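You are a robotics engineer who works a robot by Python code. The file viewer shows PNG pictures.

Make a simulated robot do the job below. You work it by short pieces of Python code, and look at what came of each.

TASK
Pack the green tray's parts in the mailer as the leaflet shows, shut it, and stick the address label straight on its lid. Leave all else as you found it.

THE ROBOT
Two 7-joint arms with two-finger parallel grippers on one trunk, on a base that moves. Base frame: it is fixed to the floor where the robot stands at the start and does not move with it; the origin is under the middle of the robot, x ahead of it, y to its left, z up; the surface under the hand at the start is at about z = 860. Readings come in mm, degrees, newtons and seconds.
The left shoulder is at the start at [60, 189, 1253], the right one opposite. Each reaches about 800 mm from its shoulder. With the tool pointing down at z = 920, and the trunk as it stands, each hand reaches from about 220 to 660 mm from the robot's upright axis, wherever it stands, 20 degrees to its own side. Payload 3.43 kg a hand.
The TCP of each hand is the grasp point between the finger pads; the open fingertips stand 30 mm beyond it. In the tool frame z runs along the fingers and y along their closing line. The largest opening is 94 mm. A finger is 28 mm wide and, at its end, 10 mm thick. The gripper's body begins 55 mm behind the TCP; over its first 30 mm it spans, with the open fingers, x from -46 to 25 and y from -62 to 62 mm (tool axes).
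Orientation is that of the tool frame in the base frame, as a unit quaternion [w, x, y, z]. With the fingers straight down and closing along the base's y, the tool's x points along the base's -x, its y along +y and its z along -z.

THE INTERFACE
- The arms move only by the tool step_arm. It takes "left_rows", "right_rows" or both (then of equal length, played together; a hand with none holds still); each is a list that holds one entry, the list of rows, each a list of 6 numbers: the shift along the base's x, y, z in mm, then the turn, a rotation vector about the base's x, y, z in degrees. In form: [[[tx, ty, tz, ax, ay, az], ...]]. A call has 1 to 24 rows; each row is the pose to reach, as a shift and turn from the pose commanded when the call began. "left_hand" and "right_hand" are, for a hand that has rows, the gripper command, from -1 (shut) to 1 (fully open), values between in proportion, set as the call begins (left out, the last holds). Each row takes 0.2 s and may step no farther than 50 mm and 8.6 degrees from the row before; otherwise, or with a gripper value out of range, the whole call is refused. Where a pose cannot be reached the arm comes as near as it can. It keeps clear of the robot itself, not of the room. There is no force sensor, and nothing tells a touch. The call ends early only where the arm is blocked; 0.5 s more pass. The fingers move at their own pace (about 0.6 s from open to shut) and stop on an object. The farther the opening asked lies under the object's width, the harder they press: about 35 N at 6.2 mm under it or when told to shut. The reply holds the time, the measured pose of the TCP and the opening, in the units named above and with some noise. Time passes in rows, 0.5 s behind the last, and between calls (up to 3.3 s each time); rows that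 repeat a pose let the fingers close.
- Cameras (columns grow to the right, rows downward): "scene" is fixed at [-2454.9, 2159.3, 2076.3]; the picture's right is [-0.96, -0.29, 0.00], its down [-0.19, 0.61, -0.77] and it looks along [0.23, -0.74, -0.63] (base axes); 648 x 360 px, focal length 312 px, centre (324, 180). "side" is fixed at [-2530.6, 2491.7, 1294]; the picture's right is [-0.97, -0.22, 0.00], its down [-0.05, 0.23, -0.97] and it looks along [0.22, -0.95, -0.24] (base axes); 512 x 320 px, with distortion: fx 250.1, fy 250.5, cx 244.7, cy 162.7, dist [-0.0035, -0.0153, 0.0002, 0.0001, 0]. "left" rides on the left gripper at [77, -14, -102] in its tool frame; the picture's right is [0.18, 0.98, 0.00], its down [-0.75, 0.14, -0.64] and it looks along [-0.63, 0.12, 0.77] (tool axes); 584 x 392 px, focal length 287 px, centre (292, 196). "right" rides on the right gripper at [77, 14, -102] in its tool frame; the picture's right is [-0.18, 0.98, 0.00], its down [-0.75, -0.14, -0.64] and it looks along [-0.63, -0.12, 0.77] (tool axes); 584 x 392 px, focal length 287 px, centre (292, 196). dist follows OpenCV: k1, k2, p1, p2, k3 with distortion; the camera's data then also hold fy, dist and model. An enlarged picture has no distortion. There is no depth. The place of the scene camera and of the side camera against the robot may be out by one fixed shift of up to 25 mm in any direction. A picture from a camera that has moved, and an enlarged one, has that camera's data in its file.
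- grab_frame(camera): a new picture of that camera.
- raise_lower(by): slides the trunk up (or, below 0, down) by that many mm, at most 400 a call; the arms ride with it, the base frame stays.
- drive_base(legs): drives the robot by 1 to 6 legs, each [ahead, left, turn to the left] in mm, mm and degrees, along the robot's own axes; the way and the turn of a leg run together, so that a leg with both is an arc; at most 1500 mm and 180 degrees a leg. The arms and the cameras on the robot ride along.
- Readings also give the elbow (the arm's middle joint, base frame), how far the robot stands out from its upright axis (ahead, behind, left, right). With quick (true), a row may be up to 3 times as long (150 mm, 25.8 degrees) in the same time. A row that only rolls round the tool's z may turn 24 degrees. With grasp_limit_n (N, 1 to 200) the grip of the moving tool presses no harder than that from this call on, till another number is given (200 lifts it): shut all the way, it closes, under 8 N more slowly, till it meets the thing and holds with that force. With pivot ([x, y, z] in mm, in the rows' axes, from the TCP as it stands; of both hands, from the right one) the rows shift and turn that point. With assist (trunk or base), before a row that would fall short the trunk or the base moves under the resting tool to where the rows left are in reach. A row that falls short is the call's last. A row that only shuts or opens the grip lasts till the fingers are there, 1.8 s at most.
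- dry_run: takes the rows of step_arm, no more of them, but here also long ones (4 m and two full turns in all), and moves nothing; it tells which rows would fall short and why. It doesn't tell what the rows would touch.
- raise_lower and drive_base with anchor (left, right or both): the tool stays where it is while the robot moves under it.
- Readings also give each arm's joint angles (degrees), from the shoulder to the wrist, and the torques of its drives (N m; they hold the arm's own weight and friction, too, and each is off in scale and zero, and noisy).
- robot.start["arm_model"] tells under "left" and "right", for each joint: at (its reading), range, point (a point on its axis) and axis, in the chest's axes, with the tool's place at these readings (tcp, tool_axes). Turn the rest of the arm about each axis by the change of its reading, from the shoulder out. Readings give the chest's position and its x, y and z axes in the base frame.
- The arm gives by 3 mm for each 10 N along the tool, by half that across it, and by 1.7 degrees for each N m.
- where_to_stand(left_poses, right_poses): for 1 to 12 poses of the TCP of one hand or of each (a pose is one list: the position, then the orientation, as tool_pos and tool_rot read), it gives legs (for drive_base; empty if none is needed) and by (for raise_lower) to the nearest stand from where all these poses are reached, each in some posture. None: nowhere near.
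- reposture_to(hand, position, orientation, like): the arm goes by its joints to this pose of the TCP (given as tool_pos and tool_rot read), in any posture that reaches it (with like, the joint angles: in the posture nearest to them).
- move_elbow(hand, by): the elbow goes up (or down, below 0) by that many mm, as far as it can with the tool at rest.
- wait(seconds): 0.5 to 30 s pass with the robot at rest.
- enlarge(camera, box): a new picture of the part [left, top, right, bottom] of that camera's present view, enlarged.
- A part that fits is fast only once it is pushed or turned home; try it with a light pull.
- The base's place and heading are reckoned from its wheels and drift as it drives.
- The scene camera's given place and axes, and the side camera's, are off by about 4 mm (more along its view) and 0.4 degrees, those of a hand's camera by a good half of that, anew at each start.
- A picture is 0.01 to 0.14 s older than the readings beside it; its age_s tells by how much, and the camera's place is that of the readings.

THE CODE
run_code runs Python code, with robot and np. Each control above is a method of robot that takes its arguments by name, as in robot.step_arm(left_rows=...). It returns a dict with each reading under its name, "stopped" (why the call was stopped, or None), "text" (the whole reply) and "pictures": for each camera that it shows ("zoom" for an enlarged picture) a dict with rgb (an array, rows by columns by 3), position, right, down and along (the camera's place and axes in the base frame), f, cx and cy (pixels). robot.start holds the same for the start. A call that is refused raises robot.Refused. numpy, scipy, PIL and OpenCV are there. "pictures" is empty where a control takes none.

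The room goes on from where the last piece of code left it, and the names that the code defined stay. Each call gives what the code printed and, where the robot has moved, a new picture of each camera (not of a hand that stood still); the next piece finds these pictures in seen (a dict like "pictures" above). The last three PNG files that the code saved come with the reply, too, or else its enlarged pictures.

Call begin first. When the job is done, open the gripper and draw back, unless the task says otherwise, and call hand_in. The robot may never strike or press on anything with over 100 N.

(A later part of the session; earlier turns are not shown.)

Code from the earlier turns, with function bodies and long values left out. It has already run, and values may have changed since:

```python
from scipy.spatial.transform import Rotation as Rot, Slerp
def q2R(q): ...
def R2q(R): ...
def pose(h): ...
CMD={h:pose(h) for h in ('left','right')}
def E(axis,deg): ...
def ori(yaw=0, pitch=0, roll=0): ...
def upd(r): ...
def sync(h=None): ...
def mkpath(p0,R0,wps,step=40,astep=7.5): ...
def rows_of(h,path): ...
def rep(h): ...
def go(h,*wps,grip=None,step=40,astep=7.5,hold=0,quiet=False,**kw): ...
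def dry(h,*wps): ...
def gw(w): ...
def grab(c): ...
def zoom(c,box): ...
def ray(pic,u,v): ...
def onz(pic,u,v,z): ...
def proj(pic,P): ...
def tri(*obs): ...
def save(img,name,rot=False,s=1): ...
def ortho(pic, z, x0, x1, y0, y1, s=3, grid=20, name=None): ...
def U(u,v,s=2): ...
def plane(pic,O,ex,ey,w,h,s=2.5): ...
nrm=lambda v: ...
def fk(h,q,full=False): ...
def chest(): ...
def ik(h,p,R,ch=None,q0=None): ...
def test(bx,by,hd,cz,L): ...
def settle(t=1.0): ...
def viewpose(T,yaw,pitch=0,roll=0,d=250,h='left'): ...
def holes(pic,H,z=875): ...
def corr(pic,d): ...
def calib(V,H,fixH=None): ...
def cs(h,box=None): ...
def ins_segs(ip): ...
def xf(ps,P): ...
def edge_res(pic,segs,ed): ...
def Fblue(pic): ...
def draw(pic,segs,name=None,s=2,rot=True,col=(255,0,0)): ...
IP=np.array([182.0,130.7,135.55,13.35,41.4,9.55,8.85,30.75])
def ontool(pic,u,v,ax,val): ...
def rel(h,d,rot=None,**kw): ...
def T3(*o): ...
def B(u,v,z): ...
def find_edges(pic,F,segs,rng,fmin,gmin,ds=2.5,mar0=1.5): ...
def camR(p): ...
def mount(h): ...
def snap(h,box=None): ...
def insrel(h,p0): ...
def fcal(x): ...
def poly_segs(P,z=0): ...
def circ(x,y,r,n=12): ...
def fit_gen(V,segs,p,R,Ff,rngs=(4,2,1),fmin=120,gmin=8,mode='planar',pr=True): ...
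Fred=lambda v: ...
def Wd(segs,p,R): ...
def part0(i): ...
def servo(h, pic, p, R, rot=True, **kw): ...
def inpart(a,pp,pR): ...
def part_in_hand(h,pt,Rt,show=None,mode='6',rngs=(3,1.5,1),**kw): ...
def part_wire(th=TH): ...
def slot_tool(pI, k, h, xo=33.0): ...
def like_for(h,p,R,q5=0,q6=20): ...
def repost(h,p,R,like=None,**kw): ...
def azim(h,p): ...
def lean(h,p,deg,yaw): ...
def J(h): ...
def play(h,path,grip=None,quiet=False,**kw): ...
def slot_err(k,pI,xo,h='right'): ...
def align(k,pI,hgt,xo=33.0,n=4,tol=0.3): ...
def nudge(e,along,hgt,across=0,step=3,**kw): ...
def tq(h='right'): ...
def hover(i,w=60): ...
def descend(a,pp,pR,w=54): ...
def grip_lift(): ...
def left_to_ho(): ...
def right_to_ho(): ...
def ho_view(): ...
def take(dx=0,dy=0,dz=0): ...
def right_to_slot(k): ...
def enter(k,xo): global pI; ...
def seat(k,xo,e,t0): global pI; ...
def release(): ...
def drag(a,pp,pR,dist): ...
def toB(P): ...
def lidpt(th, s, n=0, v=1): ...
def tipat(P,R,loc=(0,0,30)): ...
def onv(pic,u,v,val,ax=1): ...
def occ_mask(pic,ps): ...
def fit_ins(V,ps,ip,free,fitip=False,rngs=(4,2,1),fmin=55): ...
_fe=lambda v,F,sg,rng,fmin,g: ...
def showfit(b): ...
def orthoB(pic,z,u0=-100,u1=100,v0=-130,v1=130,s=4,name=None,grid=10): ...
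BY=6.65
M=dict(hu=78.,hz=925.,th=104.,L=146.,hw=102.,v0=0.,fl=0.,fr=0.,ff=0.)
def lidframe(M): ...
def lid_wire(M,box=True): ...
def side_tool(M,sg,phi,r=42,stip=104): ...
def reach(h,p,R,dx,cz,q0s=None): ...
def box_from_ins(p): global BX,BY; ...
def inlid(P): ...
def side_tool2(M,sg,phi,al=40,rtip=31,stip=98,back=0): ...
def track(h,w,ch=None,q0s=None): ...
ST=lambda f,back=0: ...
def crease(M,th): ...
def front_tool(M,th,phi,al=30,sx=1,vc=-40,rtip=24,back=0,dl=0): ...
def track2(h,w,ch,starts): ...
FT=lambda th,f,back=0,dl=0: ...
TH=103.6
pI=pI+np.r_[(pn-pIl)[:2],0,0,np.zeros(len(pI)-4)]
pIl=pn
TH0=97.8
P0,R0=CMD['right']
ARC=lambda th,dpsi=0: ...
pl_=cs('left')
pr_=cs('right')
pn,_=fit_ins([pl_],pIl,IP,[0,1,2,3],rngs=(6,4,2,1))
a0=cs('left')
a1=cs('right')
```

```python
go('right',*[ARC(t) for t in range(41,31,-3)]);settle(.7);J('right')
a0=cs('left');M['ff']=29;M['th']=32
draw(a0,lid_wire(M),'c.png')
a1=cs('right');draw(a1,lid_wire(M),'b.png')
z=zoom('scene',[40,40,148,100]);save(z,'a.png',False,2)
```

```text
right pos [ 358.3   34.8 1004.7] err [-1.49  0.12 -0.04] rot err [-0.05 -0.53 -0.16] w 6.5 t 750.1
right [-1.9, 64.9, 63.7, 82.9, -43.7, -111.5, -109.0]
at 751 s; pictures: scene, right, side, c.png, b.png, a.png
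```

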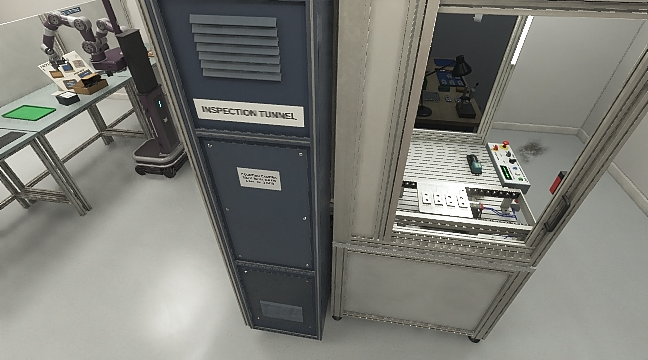

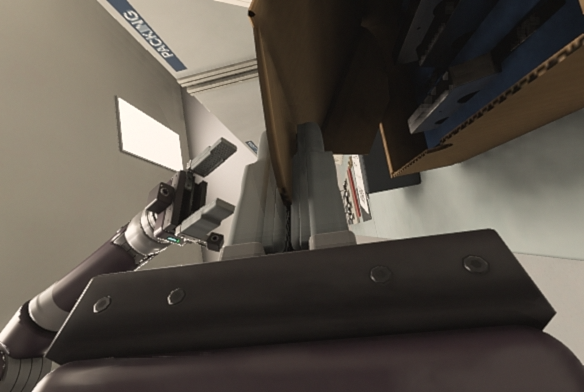

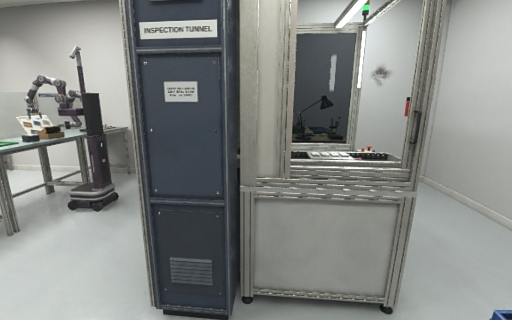

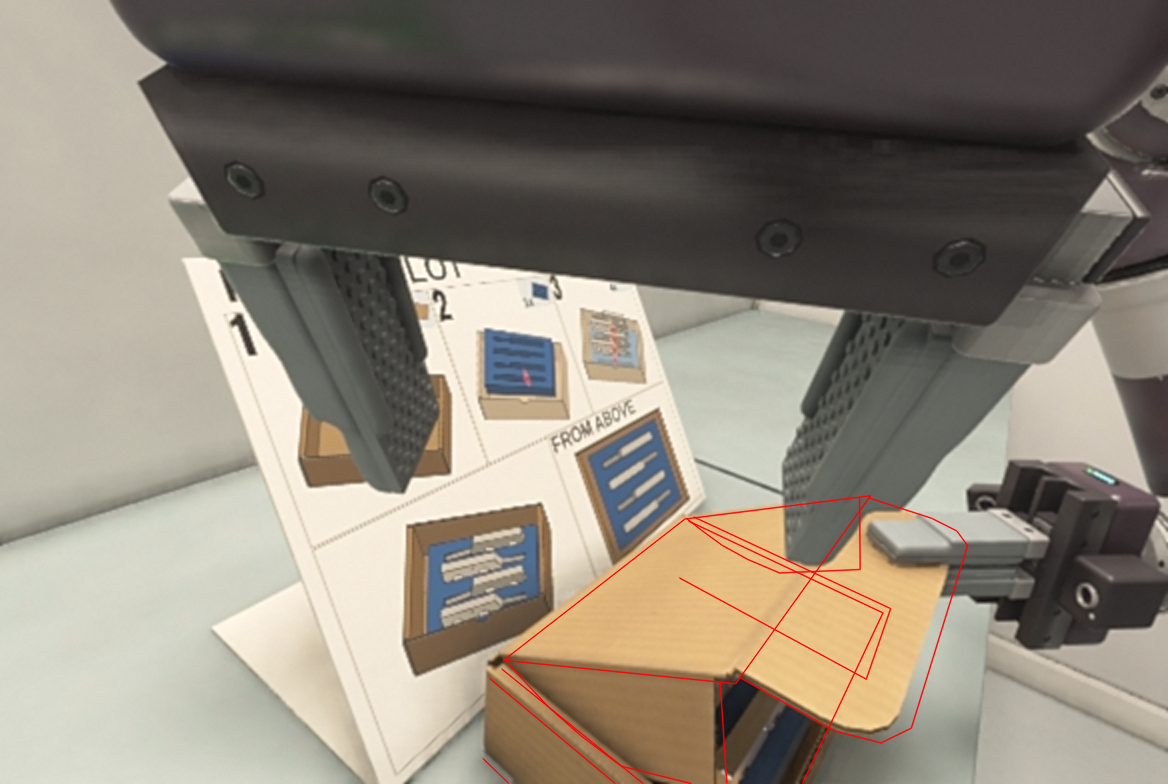

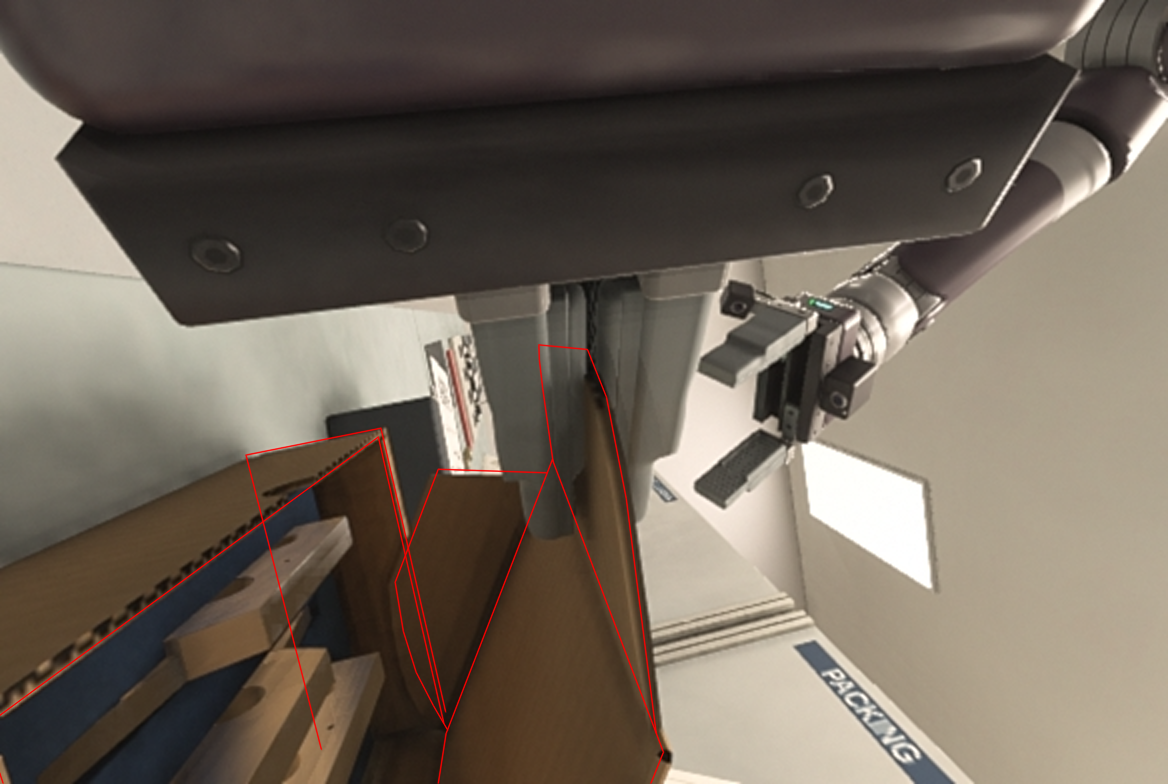

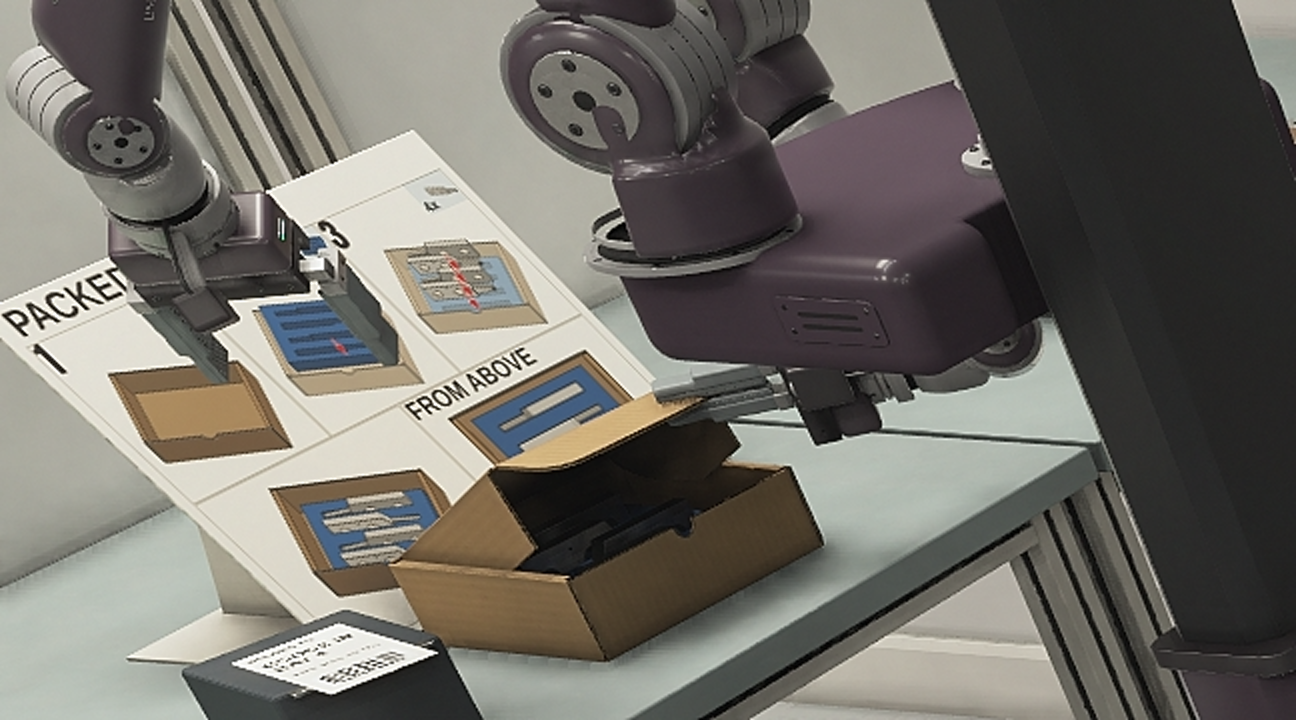

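```python
from scipy.spatial import cKDTree
def boxpts(x0,x1,y0,y1,z0,z1,d=5):
    g=[np.linspace(a,b,max(2,int(abs(b-a)/d)+1)) for a,b in((x0,x1),(y0,y1),(z0,z1))]
    return np.stack(np.meshgrid(*g),-1).reshape(-1,3)
def gpts(p,R,w,fing=True):
    P=[boxpts(-24,24,-max(50,w/2+15),max(50,w/2+15),-73,-55),boxpts(-46,25,-52,52,-115,-73),boxpts(-40,40,-40,40,-200,-115,8),boxpts(55,100,-35,35,-125,-82)]
    if fing:
        for s in(1,-1): P+=[boxpts(-14,14,s*w/2,s*(w/2+10),5,30,3),boxpts(-14,14,s*w/2,s*(w/2+19),-55,5,4)]
    return p+R.apply(np.concatenate(P))
def gap(A,Bp): return round(float(cKDTree(A).query(Bp)[0].min()),1)
def Bv(*d): return E('z',BY).apply(np.array(d,float))
def lidtop(th,s,v):
    t=np.radians(th);N=Bv(np.sin(t),0,np.cos(t));return B(M['hu']-s*np.cos(t),v,M['hz']+s*np.sin(t))+1.5*N,N
def A_pose(th,R,s=75,v=12,off=0):
    P,N=lidtop(th,s,v)
    cs_=np.array([[a,b,30] for a in(-14,14) for b in(-10,10)]);k=np.argmin(R.apply(cs_)@N)
    return P+off*N-R.apply(cs_[k]),R
def B_pose(th,phi,r,psi=20,w=56,vc=0,off=0):
    R=front_tool(M,psi,0,45,1)[1];a=np.radians(th-phi)
    d=Bv(-np.cos(a),0,np.sin(a));m=Bv(np.sin(a),0,np.cos(a))
    P=crease(M,th)+Bv(0,vc,0)+r*d+(1.5+off)*m
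    sy=-np.sign(R.apply([0,1,0])[2])
    return P-R.apply([-14,sy*w/2,30]),R
print('B now',toB(pose('right')[0]))
for yaw,pit in[(-90,45),(-75,45),(-60,45),(-75,35),(-90,35)]:
    RA=ori(BY+yaw,pit);pa=A_pose(32,RA)
    g1=gap(gpts(*pa,0),gpts(*CMD['right'],70));g2=gap(gpts(*A_pose(25,RA),0),gpts(*B_pose(25,104,35),56))
    q,e=ik('left',*pa)
    print(yaw,pit,toB(pa[0]),g1,g2,np.round(q),e)
    dry('left',A_pose(32,RA,off=60),pa,A_pose(0,RA))
for a in [(32,52,40),(28,80,38),(25,104,35),(18,100,32)]:
    pb_=B_pose(*a);print(a,toB(pb_[0]),*ik('right',*pb_),gpts(*pb_,56)[:,2].min())
```

```text
B now [ -90.7   -56.97 1004.6 ]
-90 45 [ 25.19  23.31 997.13] 86.5 41.7 [  -2.   45.   57.   50.   65.   52. -144.] 0.0
every row is in reach
-75 45 [ 21.92  25.52 997.13] 73.8 40.7 [  -2.   35.   70.   51.   80.   44. -147.] 0.0
every row is in reach
-60 45 [ 18.19  26.8  997.13] 61.1 36.3 [  -4.   25.   85.   49.   98.   38. -149.] 0.0
every row is in reach
-75 35 [ 23.37  20.13 998.62] 65.5 38.0 [  -7.   32.   67.   55.   71.   35. -134.] 0.0
every row is in reach
-90 35 [ 25.19  17.74 998.62] 75.5 37.4 [  -7.   41.   57.   54.   58.   43. -135.] 0.0
every row is in reach
(32, 52, 40) [ -86.67  -32.61 1021.34] [ -11.43   53.65   59.48   97.35  -32.12 -101.92  -91.78] 0.0 972.5770902217902
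(28, 80, 38) [-78.31 -32.61 995.64] [ -10.68   58.94   58.77   90.98  -32.65 -100.2   -91.12] 0.0 946.8811807853687
(25, 104, 35) [-65.34 -32.61 983.66] [ -9.67  61.35  57.34  87.51 -33.39 -97.86 -90.14] 0.0 934.8970707271438
(18, 100, 32) [-69.75 -32.61 969.44] [ -9.99  64.63  57.35  84.69 -33.12 -98.33 -90.28] 0.0 920.6750025363258
at 751 s; pictures: scene, side
```

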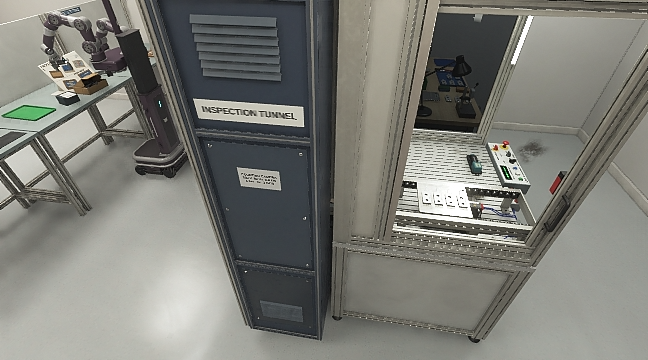

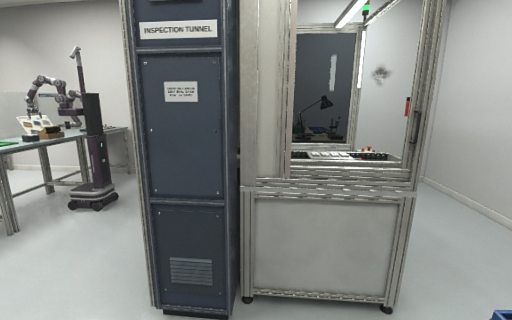

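```python
RA=ori(BY-75,35)
go('left',(B(10,90,1090),RA),A_pose(32,RA,off=40),grip=-1)
go('left',A_pose(32,RA,off=6),step=15);settle(1);J('left')
pl_=cs('left');pr_=cs('right')
draw(pl_,lid_wire(M),'c.png')
z=zoom('scene',[50,55,122,95]);save(z,'a.png',False,2)
z=zoom('side',[0,100,80,150]);save(z,'b.png',False,2)
```

```text
left pos [ 487.6  123.1 1032.1] err [ 0.94  0.2  -0.44] rot err [-0.05  0.29 -0.15] w 0.0 t 752.5
left pos [ 468.1  120.5 1003. ] err [-0.61 -0.9  -0.71] rot err [-0.18 -0.02  0.03] w 0.0 t 754.2
left [-7.3, 30.4, 69.1, 53.5, 69.4, 35.3, -132.1]
at 755 s; pictures: scene, left, side, c.png, a.png, b.png
```

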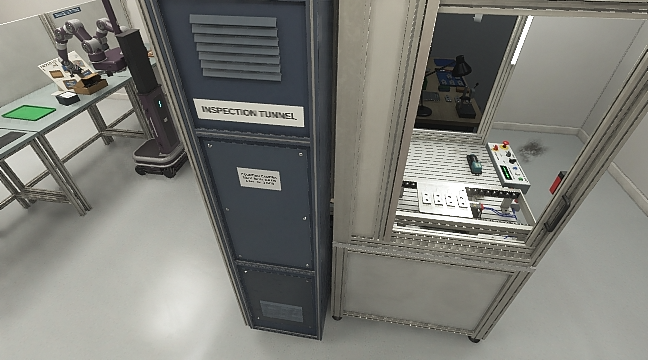

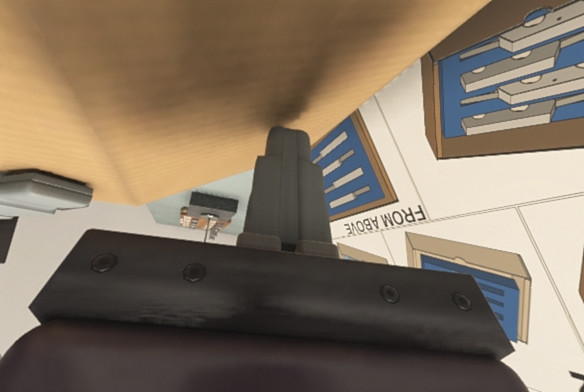

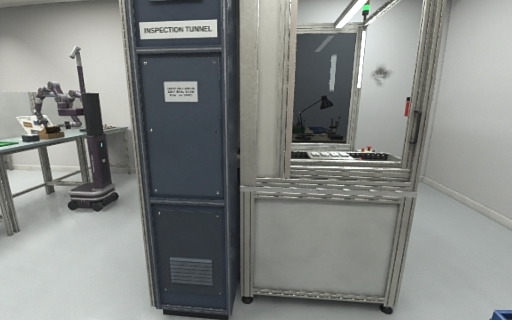

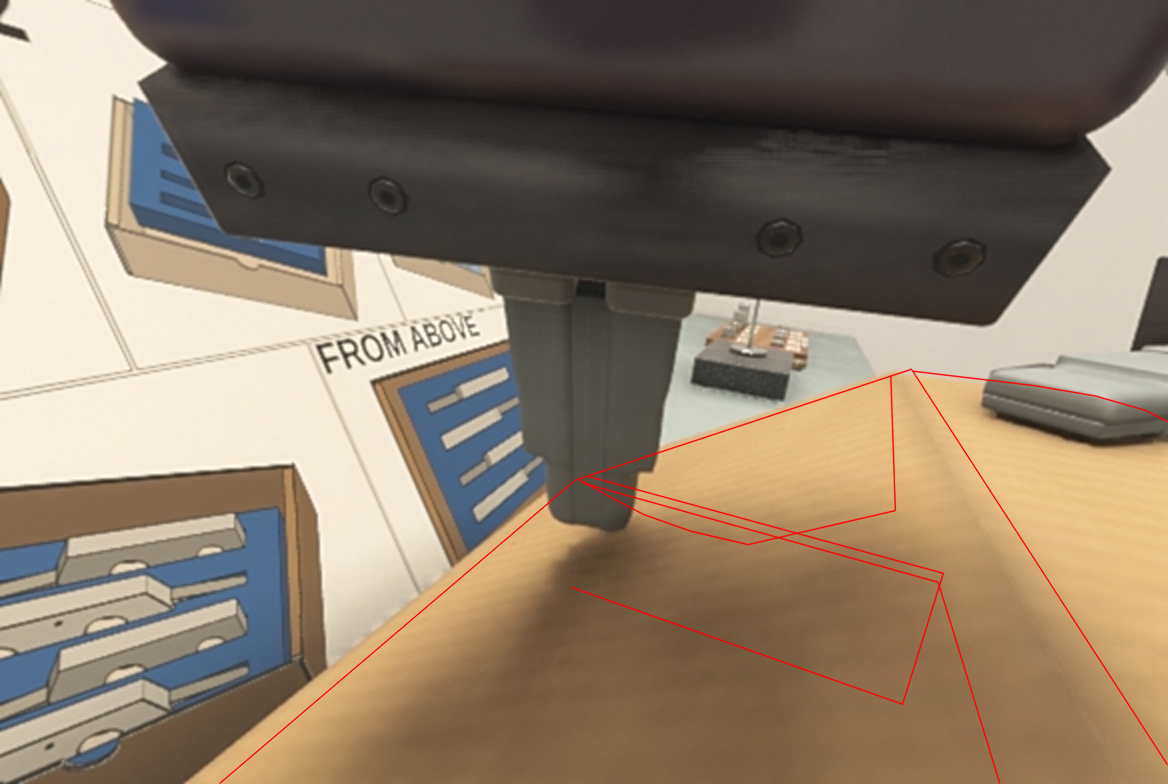

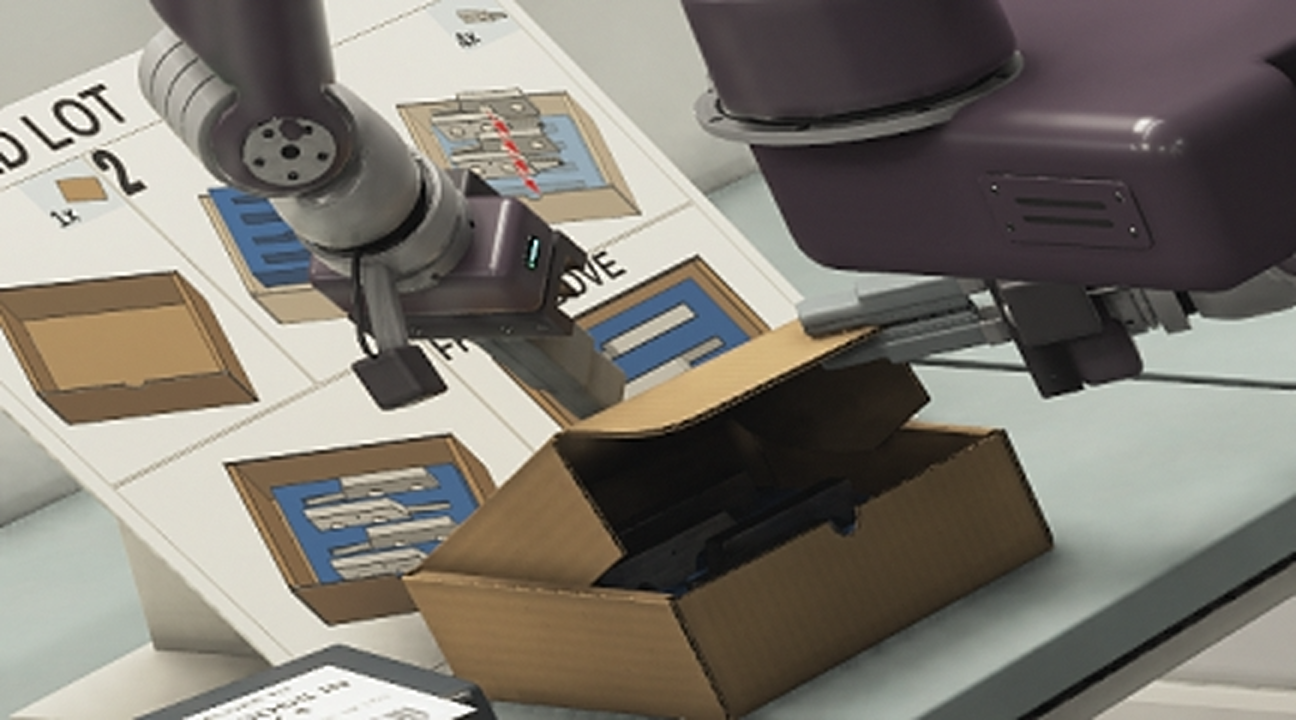

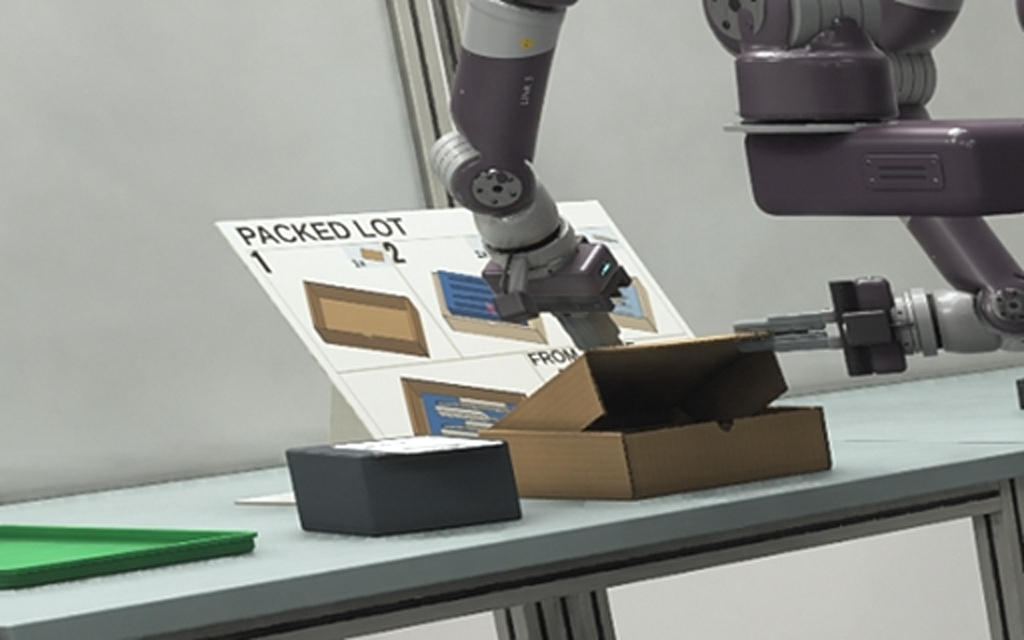

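```python
go('left',A_pose(32,RA,off=1),step=15)
rel('right',[0,0,0],grip=gw(64),hold=4);settle(.5)
a0=cs('right');draw(a0,lid_wire(M),'c.png')
p,R=CMD['right']
t=(p-R.apply([0,0,70])+Bv(0,0,8),R)
dry('right',t)
z=zoom('side',[15,105,75,145]);save(z,'b.png',False,2)
```

```text
left pos [465.8 120.7 998.2] err [-0.27 -0.48 -1.27] rot err [-0.2   0.13 -0.02] w 0.0 t 755.7
right pos [ 359.9   35.1 1004.7] err [ 0.11  0.42 -0.04] rot err [-0.23  0.15  0.1 ] w 63.8 t 758.1
every row is in reach
at 759 s; pictures: scene, right, left, side, c.png, b.png
```

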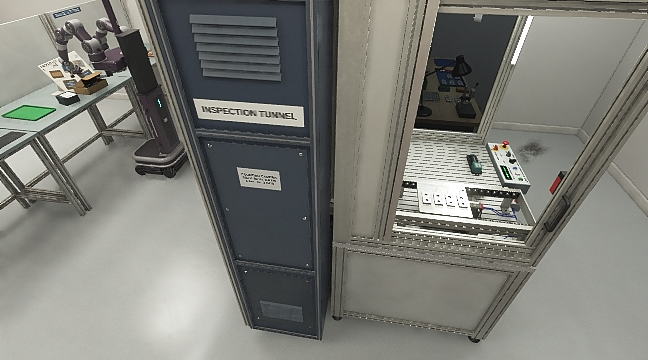

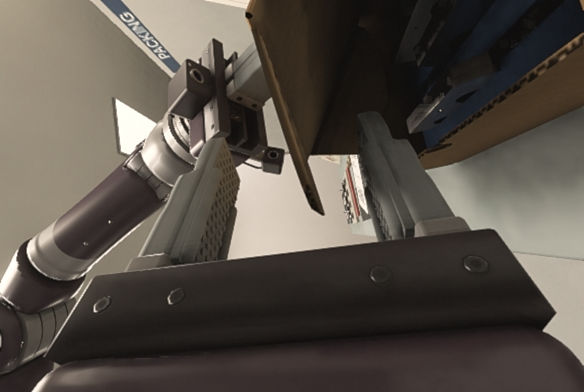

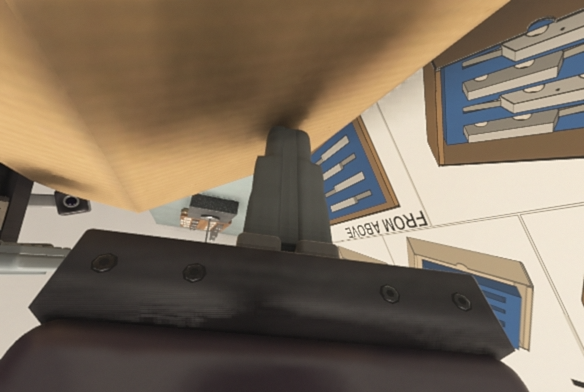

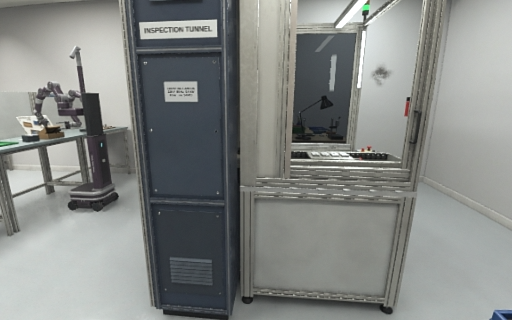

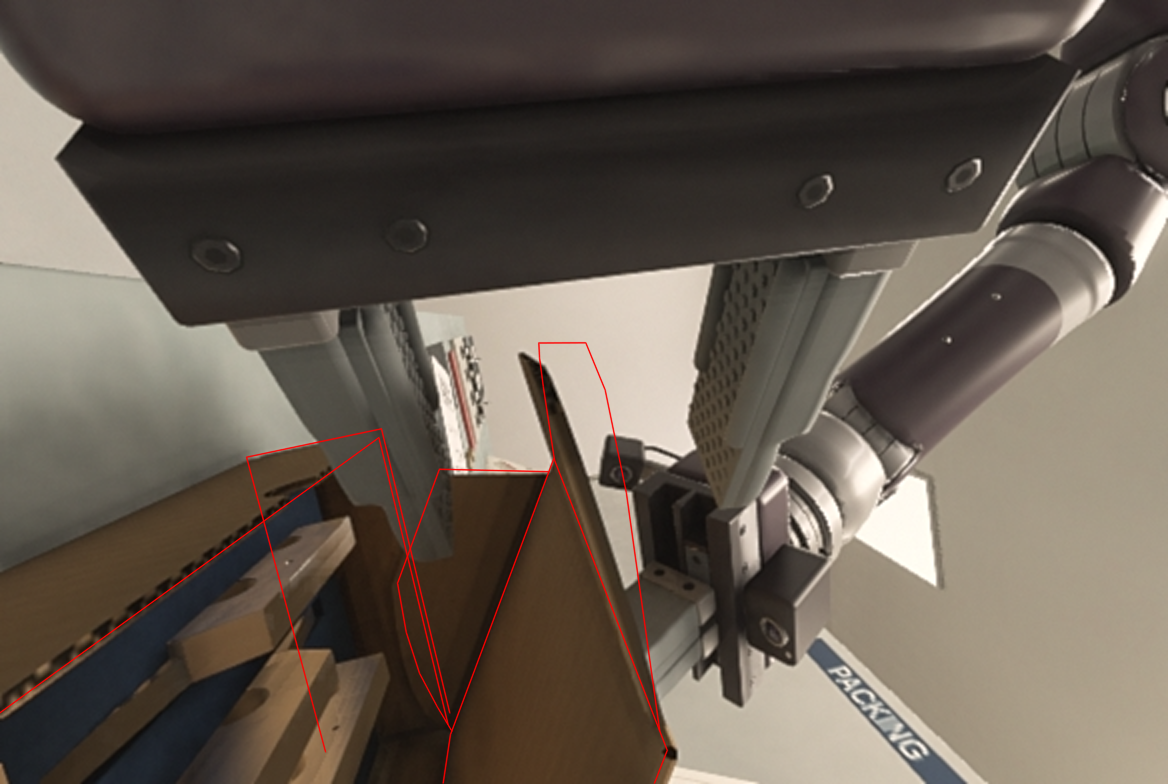

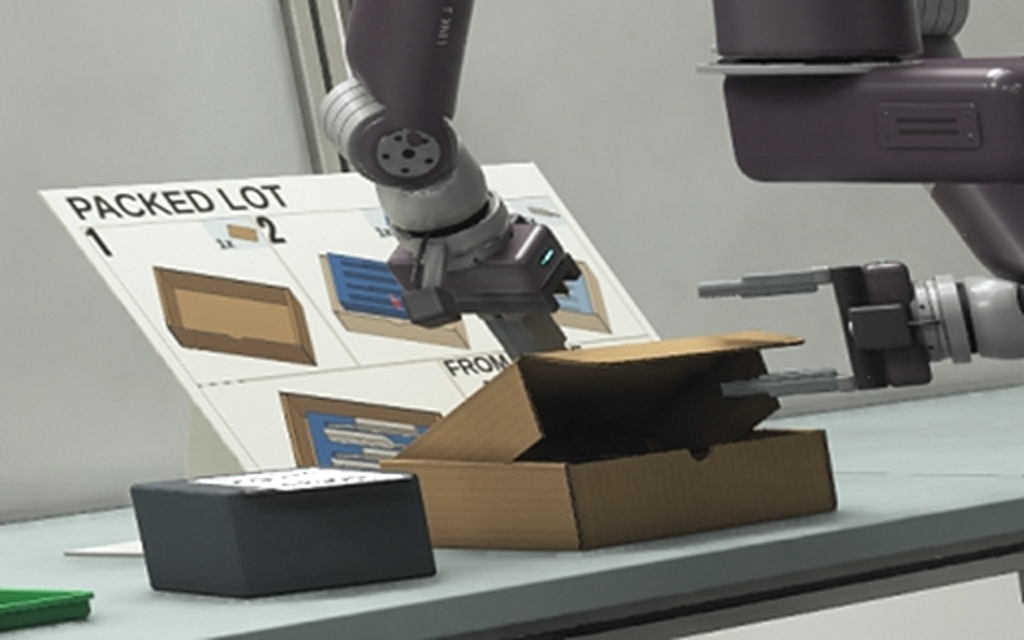

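```python
go('right',t,step=25)
WB=60
def B_pose(th,phi,r,psi=22,w=WB,vc=2,off=0):
    R=front_tool(M,psi,0,45,1)[1];a=np.radians(th-phi)
    d=Bv(-np.cos(a),0,np.sin(a));m=Bv(np.sin(a),0,np.cos(a))
    sy=-np.sign(R.apply([0,1,0])[2])
    c_=np.array([[-14,sy*(w/2+k),30] for k in(0,10)]);W=R.apply(c_)
    ctr=W.mean(0);sup=(W-ctr)@m
    P=crease(M,th)+Bv(0,vc,0)+r*d+(1.5+off-sup.min())*m
    return P-ctr,R
t1=B_pose(32,43,45,off=14)
p,R=CMD['right']
t0=(p+Bv(0,0,55),t1[1])
print(toB(t0[0]),toB(t1[0]),gap(gpts(*CMD['left'],0),gpts(*t1,WB)))
dry('right',t0,t1,B_pose(30,70,42),B_pose(27,103,36),B_pose(19,101,30))
go('right',t0,t1,grip=gw(WB),step=25);settle(1);J('right')
M['ff']=43
pr_=cs('right');draw(pr_,lid_wire(M),'c.png')
z=zoom('side',[15,105,75,145]);save(z,'b.png',False,2)
z=zoom('scene',[58,60,112,90]);save(z,'a.png',False,2)
```

```text
right pos [ 313.8  -19.  1015.6] err [-0.89 -0.24 -0.25] rot err [-0.31  0.17 -0.08] w 63.8 t 759.7
[-138.62 -106.71 1070.85] [ -92.82  -30.61 1050.86] 36.9
right hand would fall short: row 1, 2 (row 1: the arm would meet the robot's body; short by 28.0 mm and 9.0 degrees; another posture of the arm reaches the last pose; with assist the robot looks for a place from which the rows are in reach)
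STOP None | time: 760.4
left_tool_pos: [466.0, 120.3, 998.1]
left_tool_rot: [0.246, 0.549, 0.78, -0.174]
left_gripper_width: 0.0
left_joint angles: [-7.3, 30.6, 69.8, 53.0, 70.1, 35.2, -132.9]
left_joint torques: [0.24, -15.23, -6.26, -1.81, 0.01, 0.46, -0.02]
left_elbow: [272.0, 227.8, 1393.8]
right_tool_pos: [315.2, -18.7, 1043.7]
right_tool_rot: [-0.626, 0.692, -0.315, 0.17]
right_gripper_width: 59.5
right_joint angles: [25.6, 53.3, 67.6, 99.7, -67.5, -96.9, -118.2]
right_joint torques: [-0.21, -8.21, -2.34, 1.73, -0.75, -0.98, 0.08]
right_elbow: [323.9, -221.1, 1305.7]
right hand out of reach, approac
right pos [ 315.2  -18.7 1043.7] err [-38.79 -79.59  -7.16] rot err [ 0.81 -9.02 -0.2 ] w 59.5 t 760.4
right [25.6, 53.3, 67.6, 99.7, -67.5, -96.9, -118.2]
Traceback (most recent call last):
  File "code149", line 17, in <module>
    go('right',t0,t1,grip=gw(WB),step=25);settle(1);J('right')
    ~~^^^^^^^^^^^^^^^^^^^^^^^^^^^^^^^^^^^
  File "code3", line 59, in go
    return play(h,path,grip,quiet,**kw)
  File "code59", line 5, in play
    if not S['ok']: J(h); raise RuntimeError('move stopped')
                          ^^^^^^^^^^^^^^^^^^^^^^^^^^^^^^^^^^
RuntimeError: move stopped
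at 760 s; pictures: scene, right, side
```

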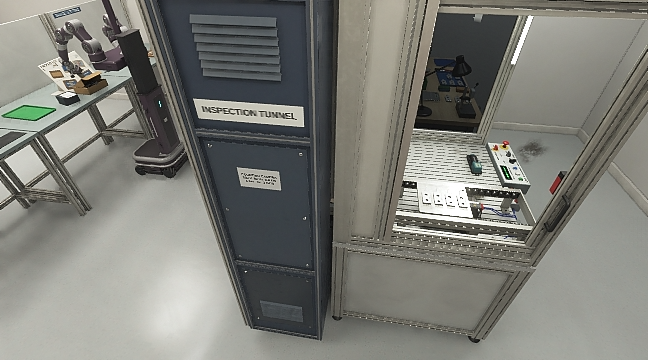

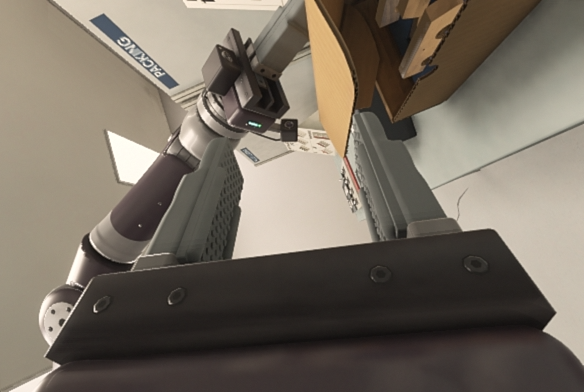

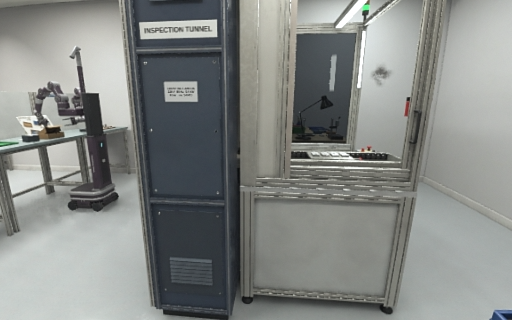

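```python
sync('right')
def B_pose(th,phi,r,psi=22,w=WB,vc=2,off=0,al=45):
    R=front_tool(M,psi,0,al,1)[1];a=np.radians(th-phi)
    d=Bv(-np.cos(a),0,np.sin(a));m=Bv(np.sin(a),0,np.cos(a))
    sy=-np.sign(R.apply([0,1,0])[2])
    c_=np.array([[-14,sy*(w/2+k),30] for k in(0,10)]);W=R.apply(c_)
    ctr=W.mean(0);sup=(W-ctr)@m
    P=crease(M,th)+Bv(0,vc,0)+r*d+(1.5+off-sup.min())*m
    return P-ctr,R
p,R=CMD['right']
for al,psi in[(55,22),(60,22),(60,15),(55,15),(65,25)]:
    kw=dict(al=al,psi=psi)
    t1=B_pose(32,43,45,off=12,**kw)
    t0=(p+Bv(12,-15,14),t1[1])
    print(al,psi,toB(t1[0]))
    dry('right',t0,t1,B_pose(30,70,42,**kw),B_pose(27,103,36,**kw),B_pose(19,101,30,**kw))
```

```text
55 22 [ -87.27  -32.1  1046.81]
every row is in reach
60 22 [ -84.62  -32.48 1045.74]
every row is in reach
60 15 [ -88.84  -32.48 1047.06]
every row is in reach
55 15 [ -91.6  -32.1 1047.8]
every row is in reach
65 25 [ -80.23  -32.61 1043.78]
every row is in reach
at 760 s; pictures: scene, side
```

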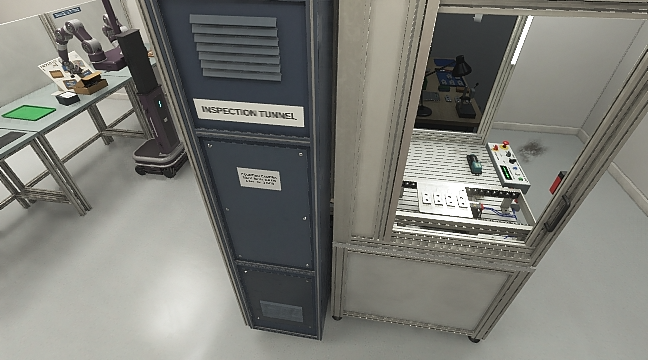

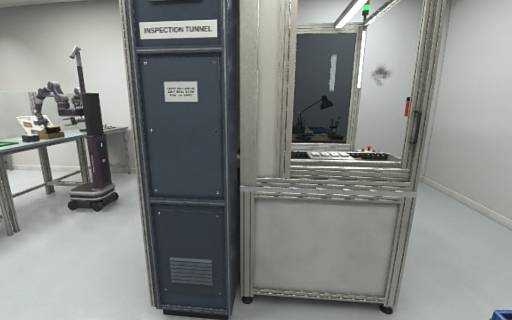

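```python
BP=lambda *a,**k:B_pose(*a,al=55,psi=20,**k)
t1=BP(32,43,45,off=12);t0=(p+Bv(12,-15,14),t1[1])
print(gap(gpts(*CMD['left'],0),gpts(*t1,WB)))
go('right',t0,t1,step=25);settle(1);J('right')
M['ff']=43
pr_=cs('right');draw(pr_,lid_wire(M),'c.png')
z=zoom('side',[15,105,75,145]);save(z,'b.png',False,2)
z=zoom('scene',[58,60,112,90]);save(z,'a.png',False,2)
```

```text
34.9
right pos [ 357.7   61.2 1046.9] err [-0.72  1.44 -0.25] rot err [ 0.07 -0.07  0.24] w 59.5 t 762.0
right [-1.8, 49.2, 57.7, 100.1, -51.1, -95.8, -94.7]
at 763 s; pictures: scene, right, side, c.png, b.png, a.png
```

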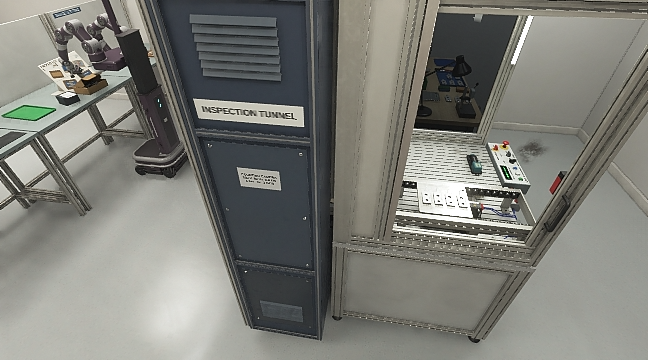

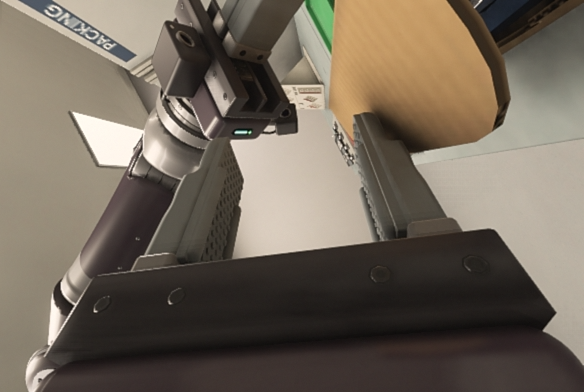

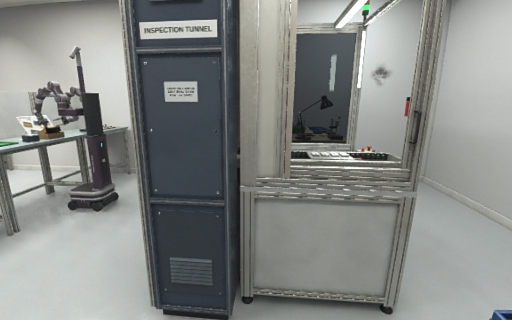

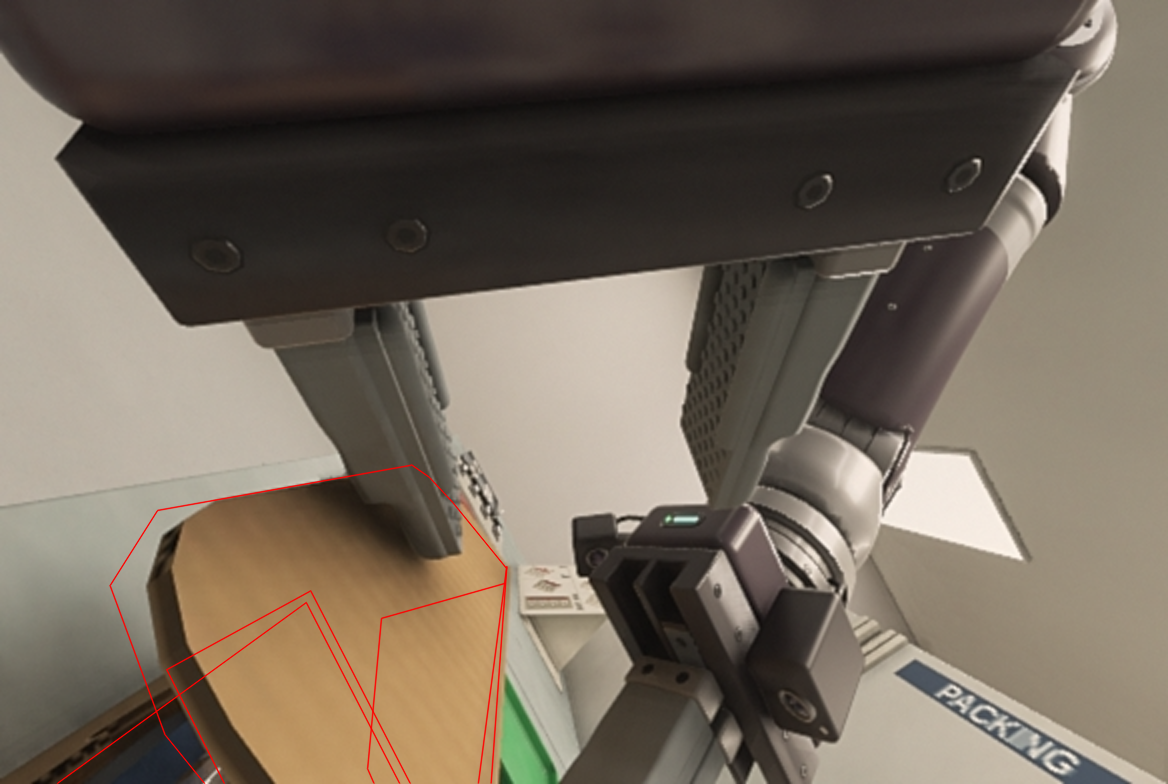

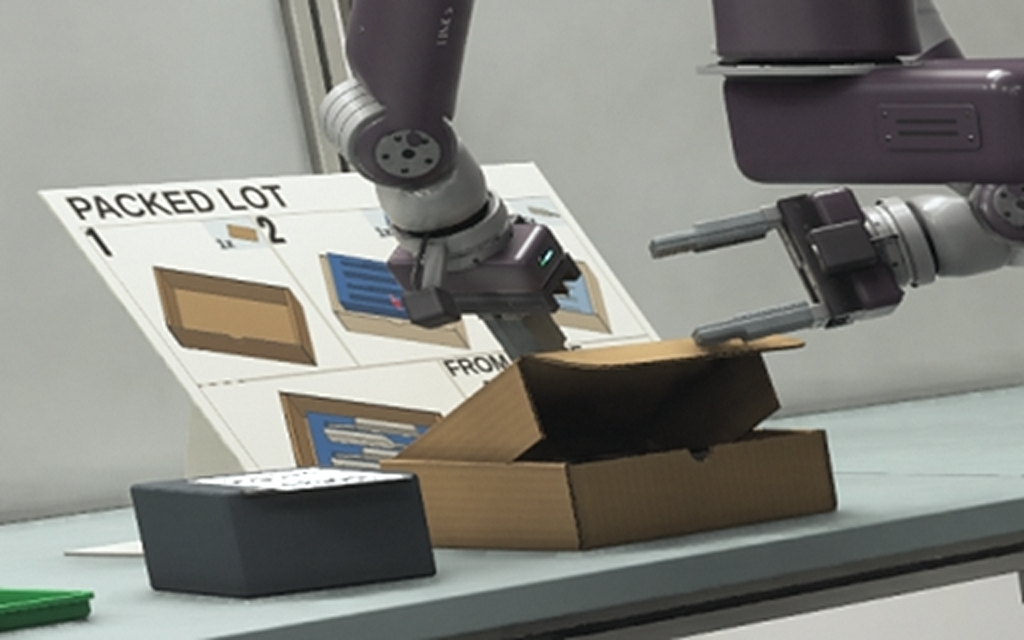

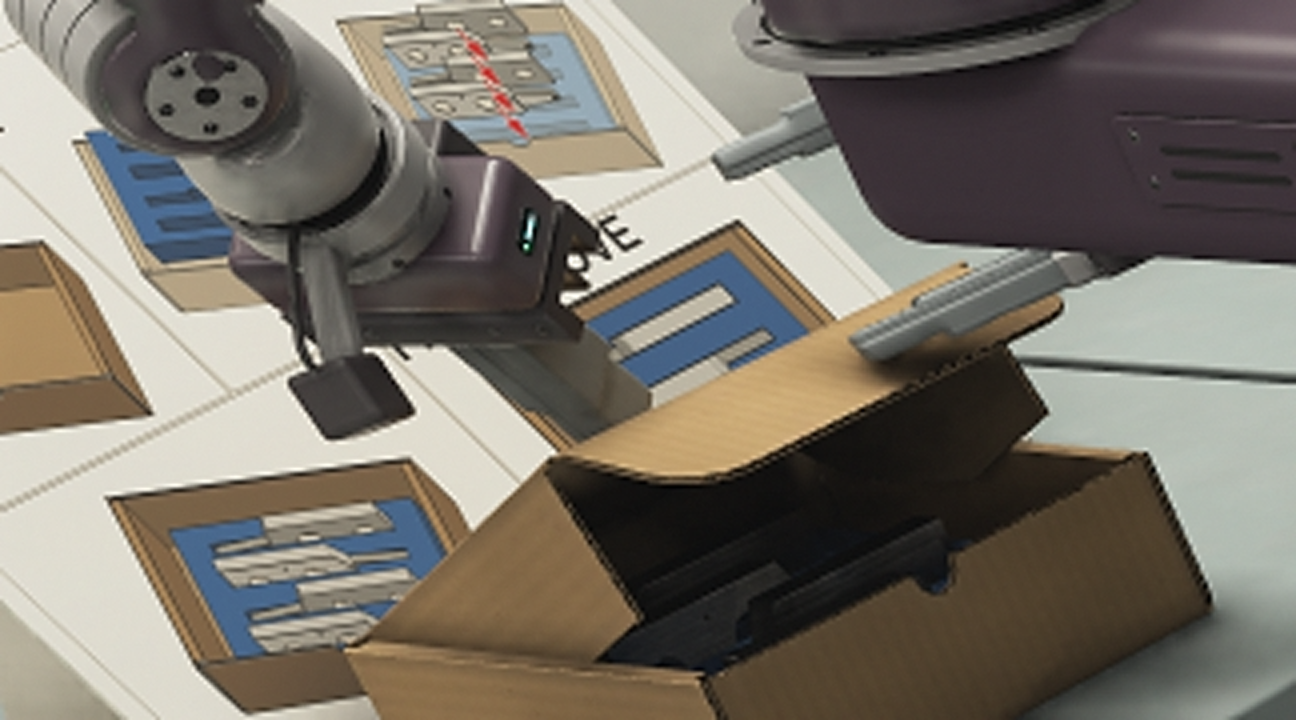

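```python
def look3(th=None,ff=None):
    global pr_
    if th is not None: M['th']=th
    if ff is not None: M['ff']=ff
    pr_=cs('right');draw(pr_,lid_wire(M),'c.png')
    z=zoom('side',[15,105,75,145]);save(z,'b.png',False,2)
    z=zoom('scene',[58,60,112,90]);save(z,'a.png',False,2)
go('right',BP(32,43,44),*[BP(32,f,44-(f-43)*0.13) for f in range(47,76,4)],step=10);settle(.5)
look3(32,75)
```

```text
right pos [ 372.7   60.2 1014.7] err [-1.52 -0.88  0.83] rot err [0.11 0.08 0.23] w 59.5 t 765.3
at 766 s; pictures: scene, right, side, c.png, b.png, a.png
```

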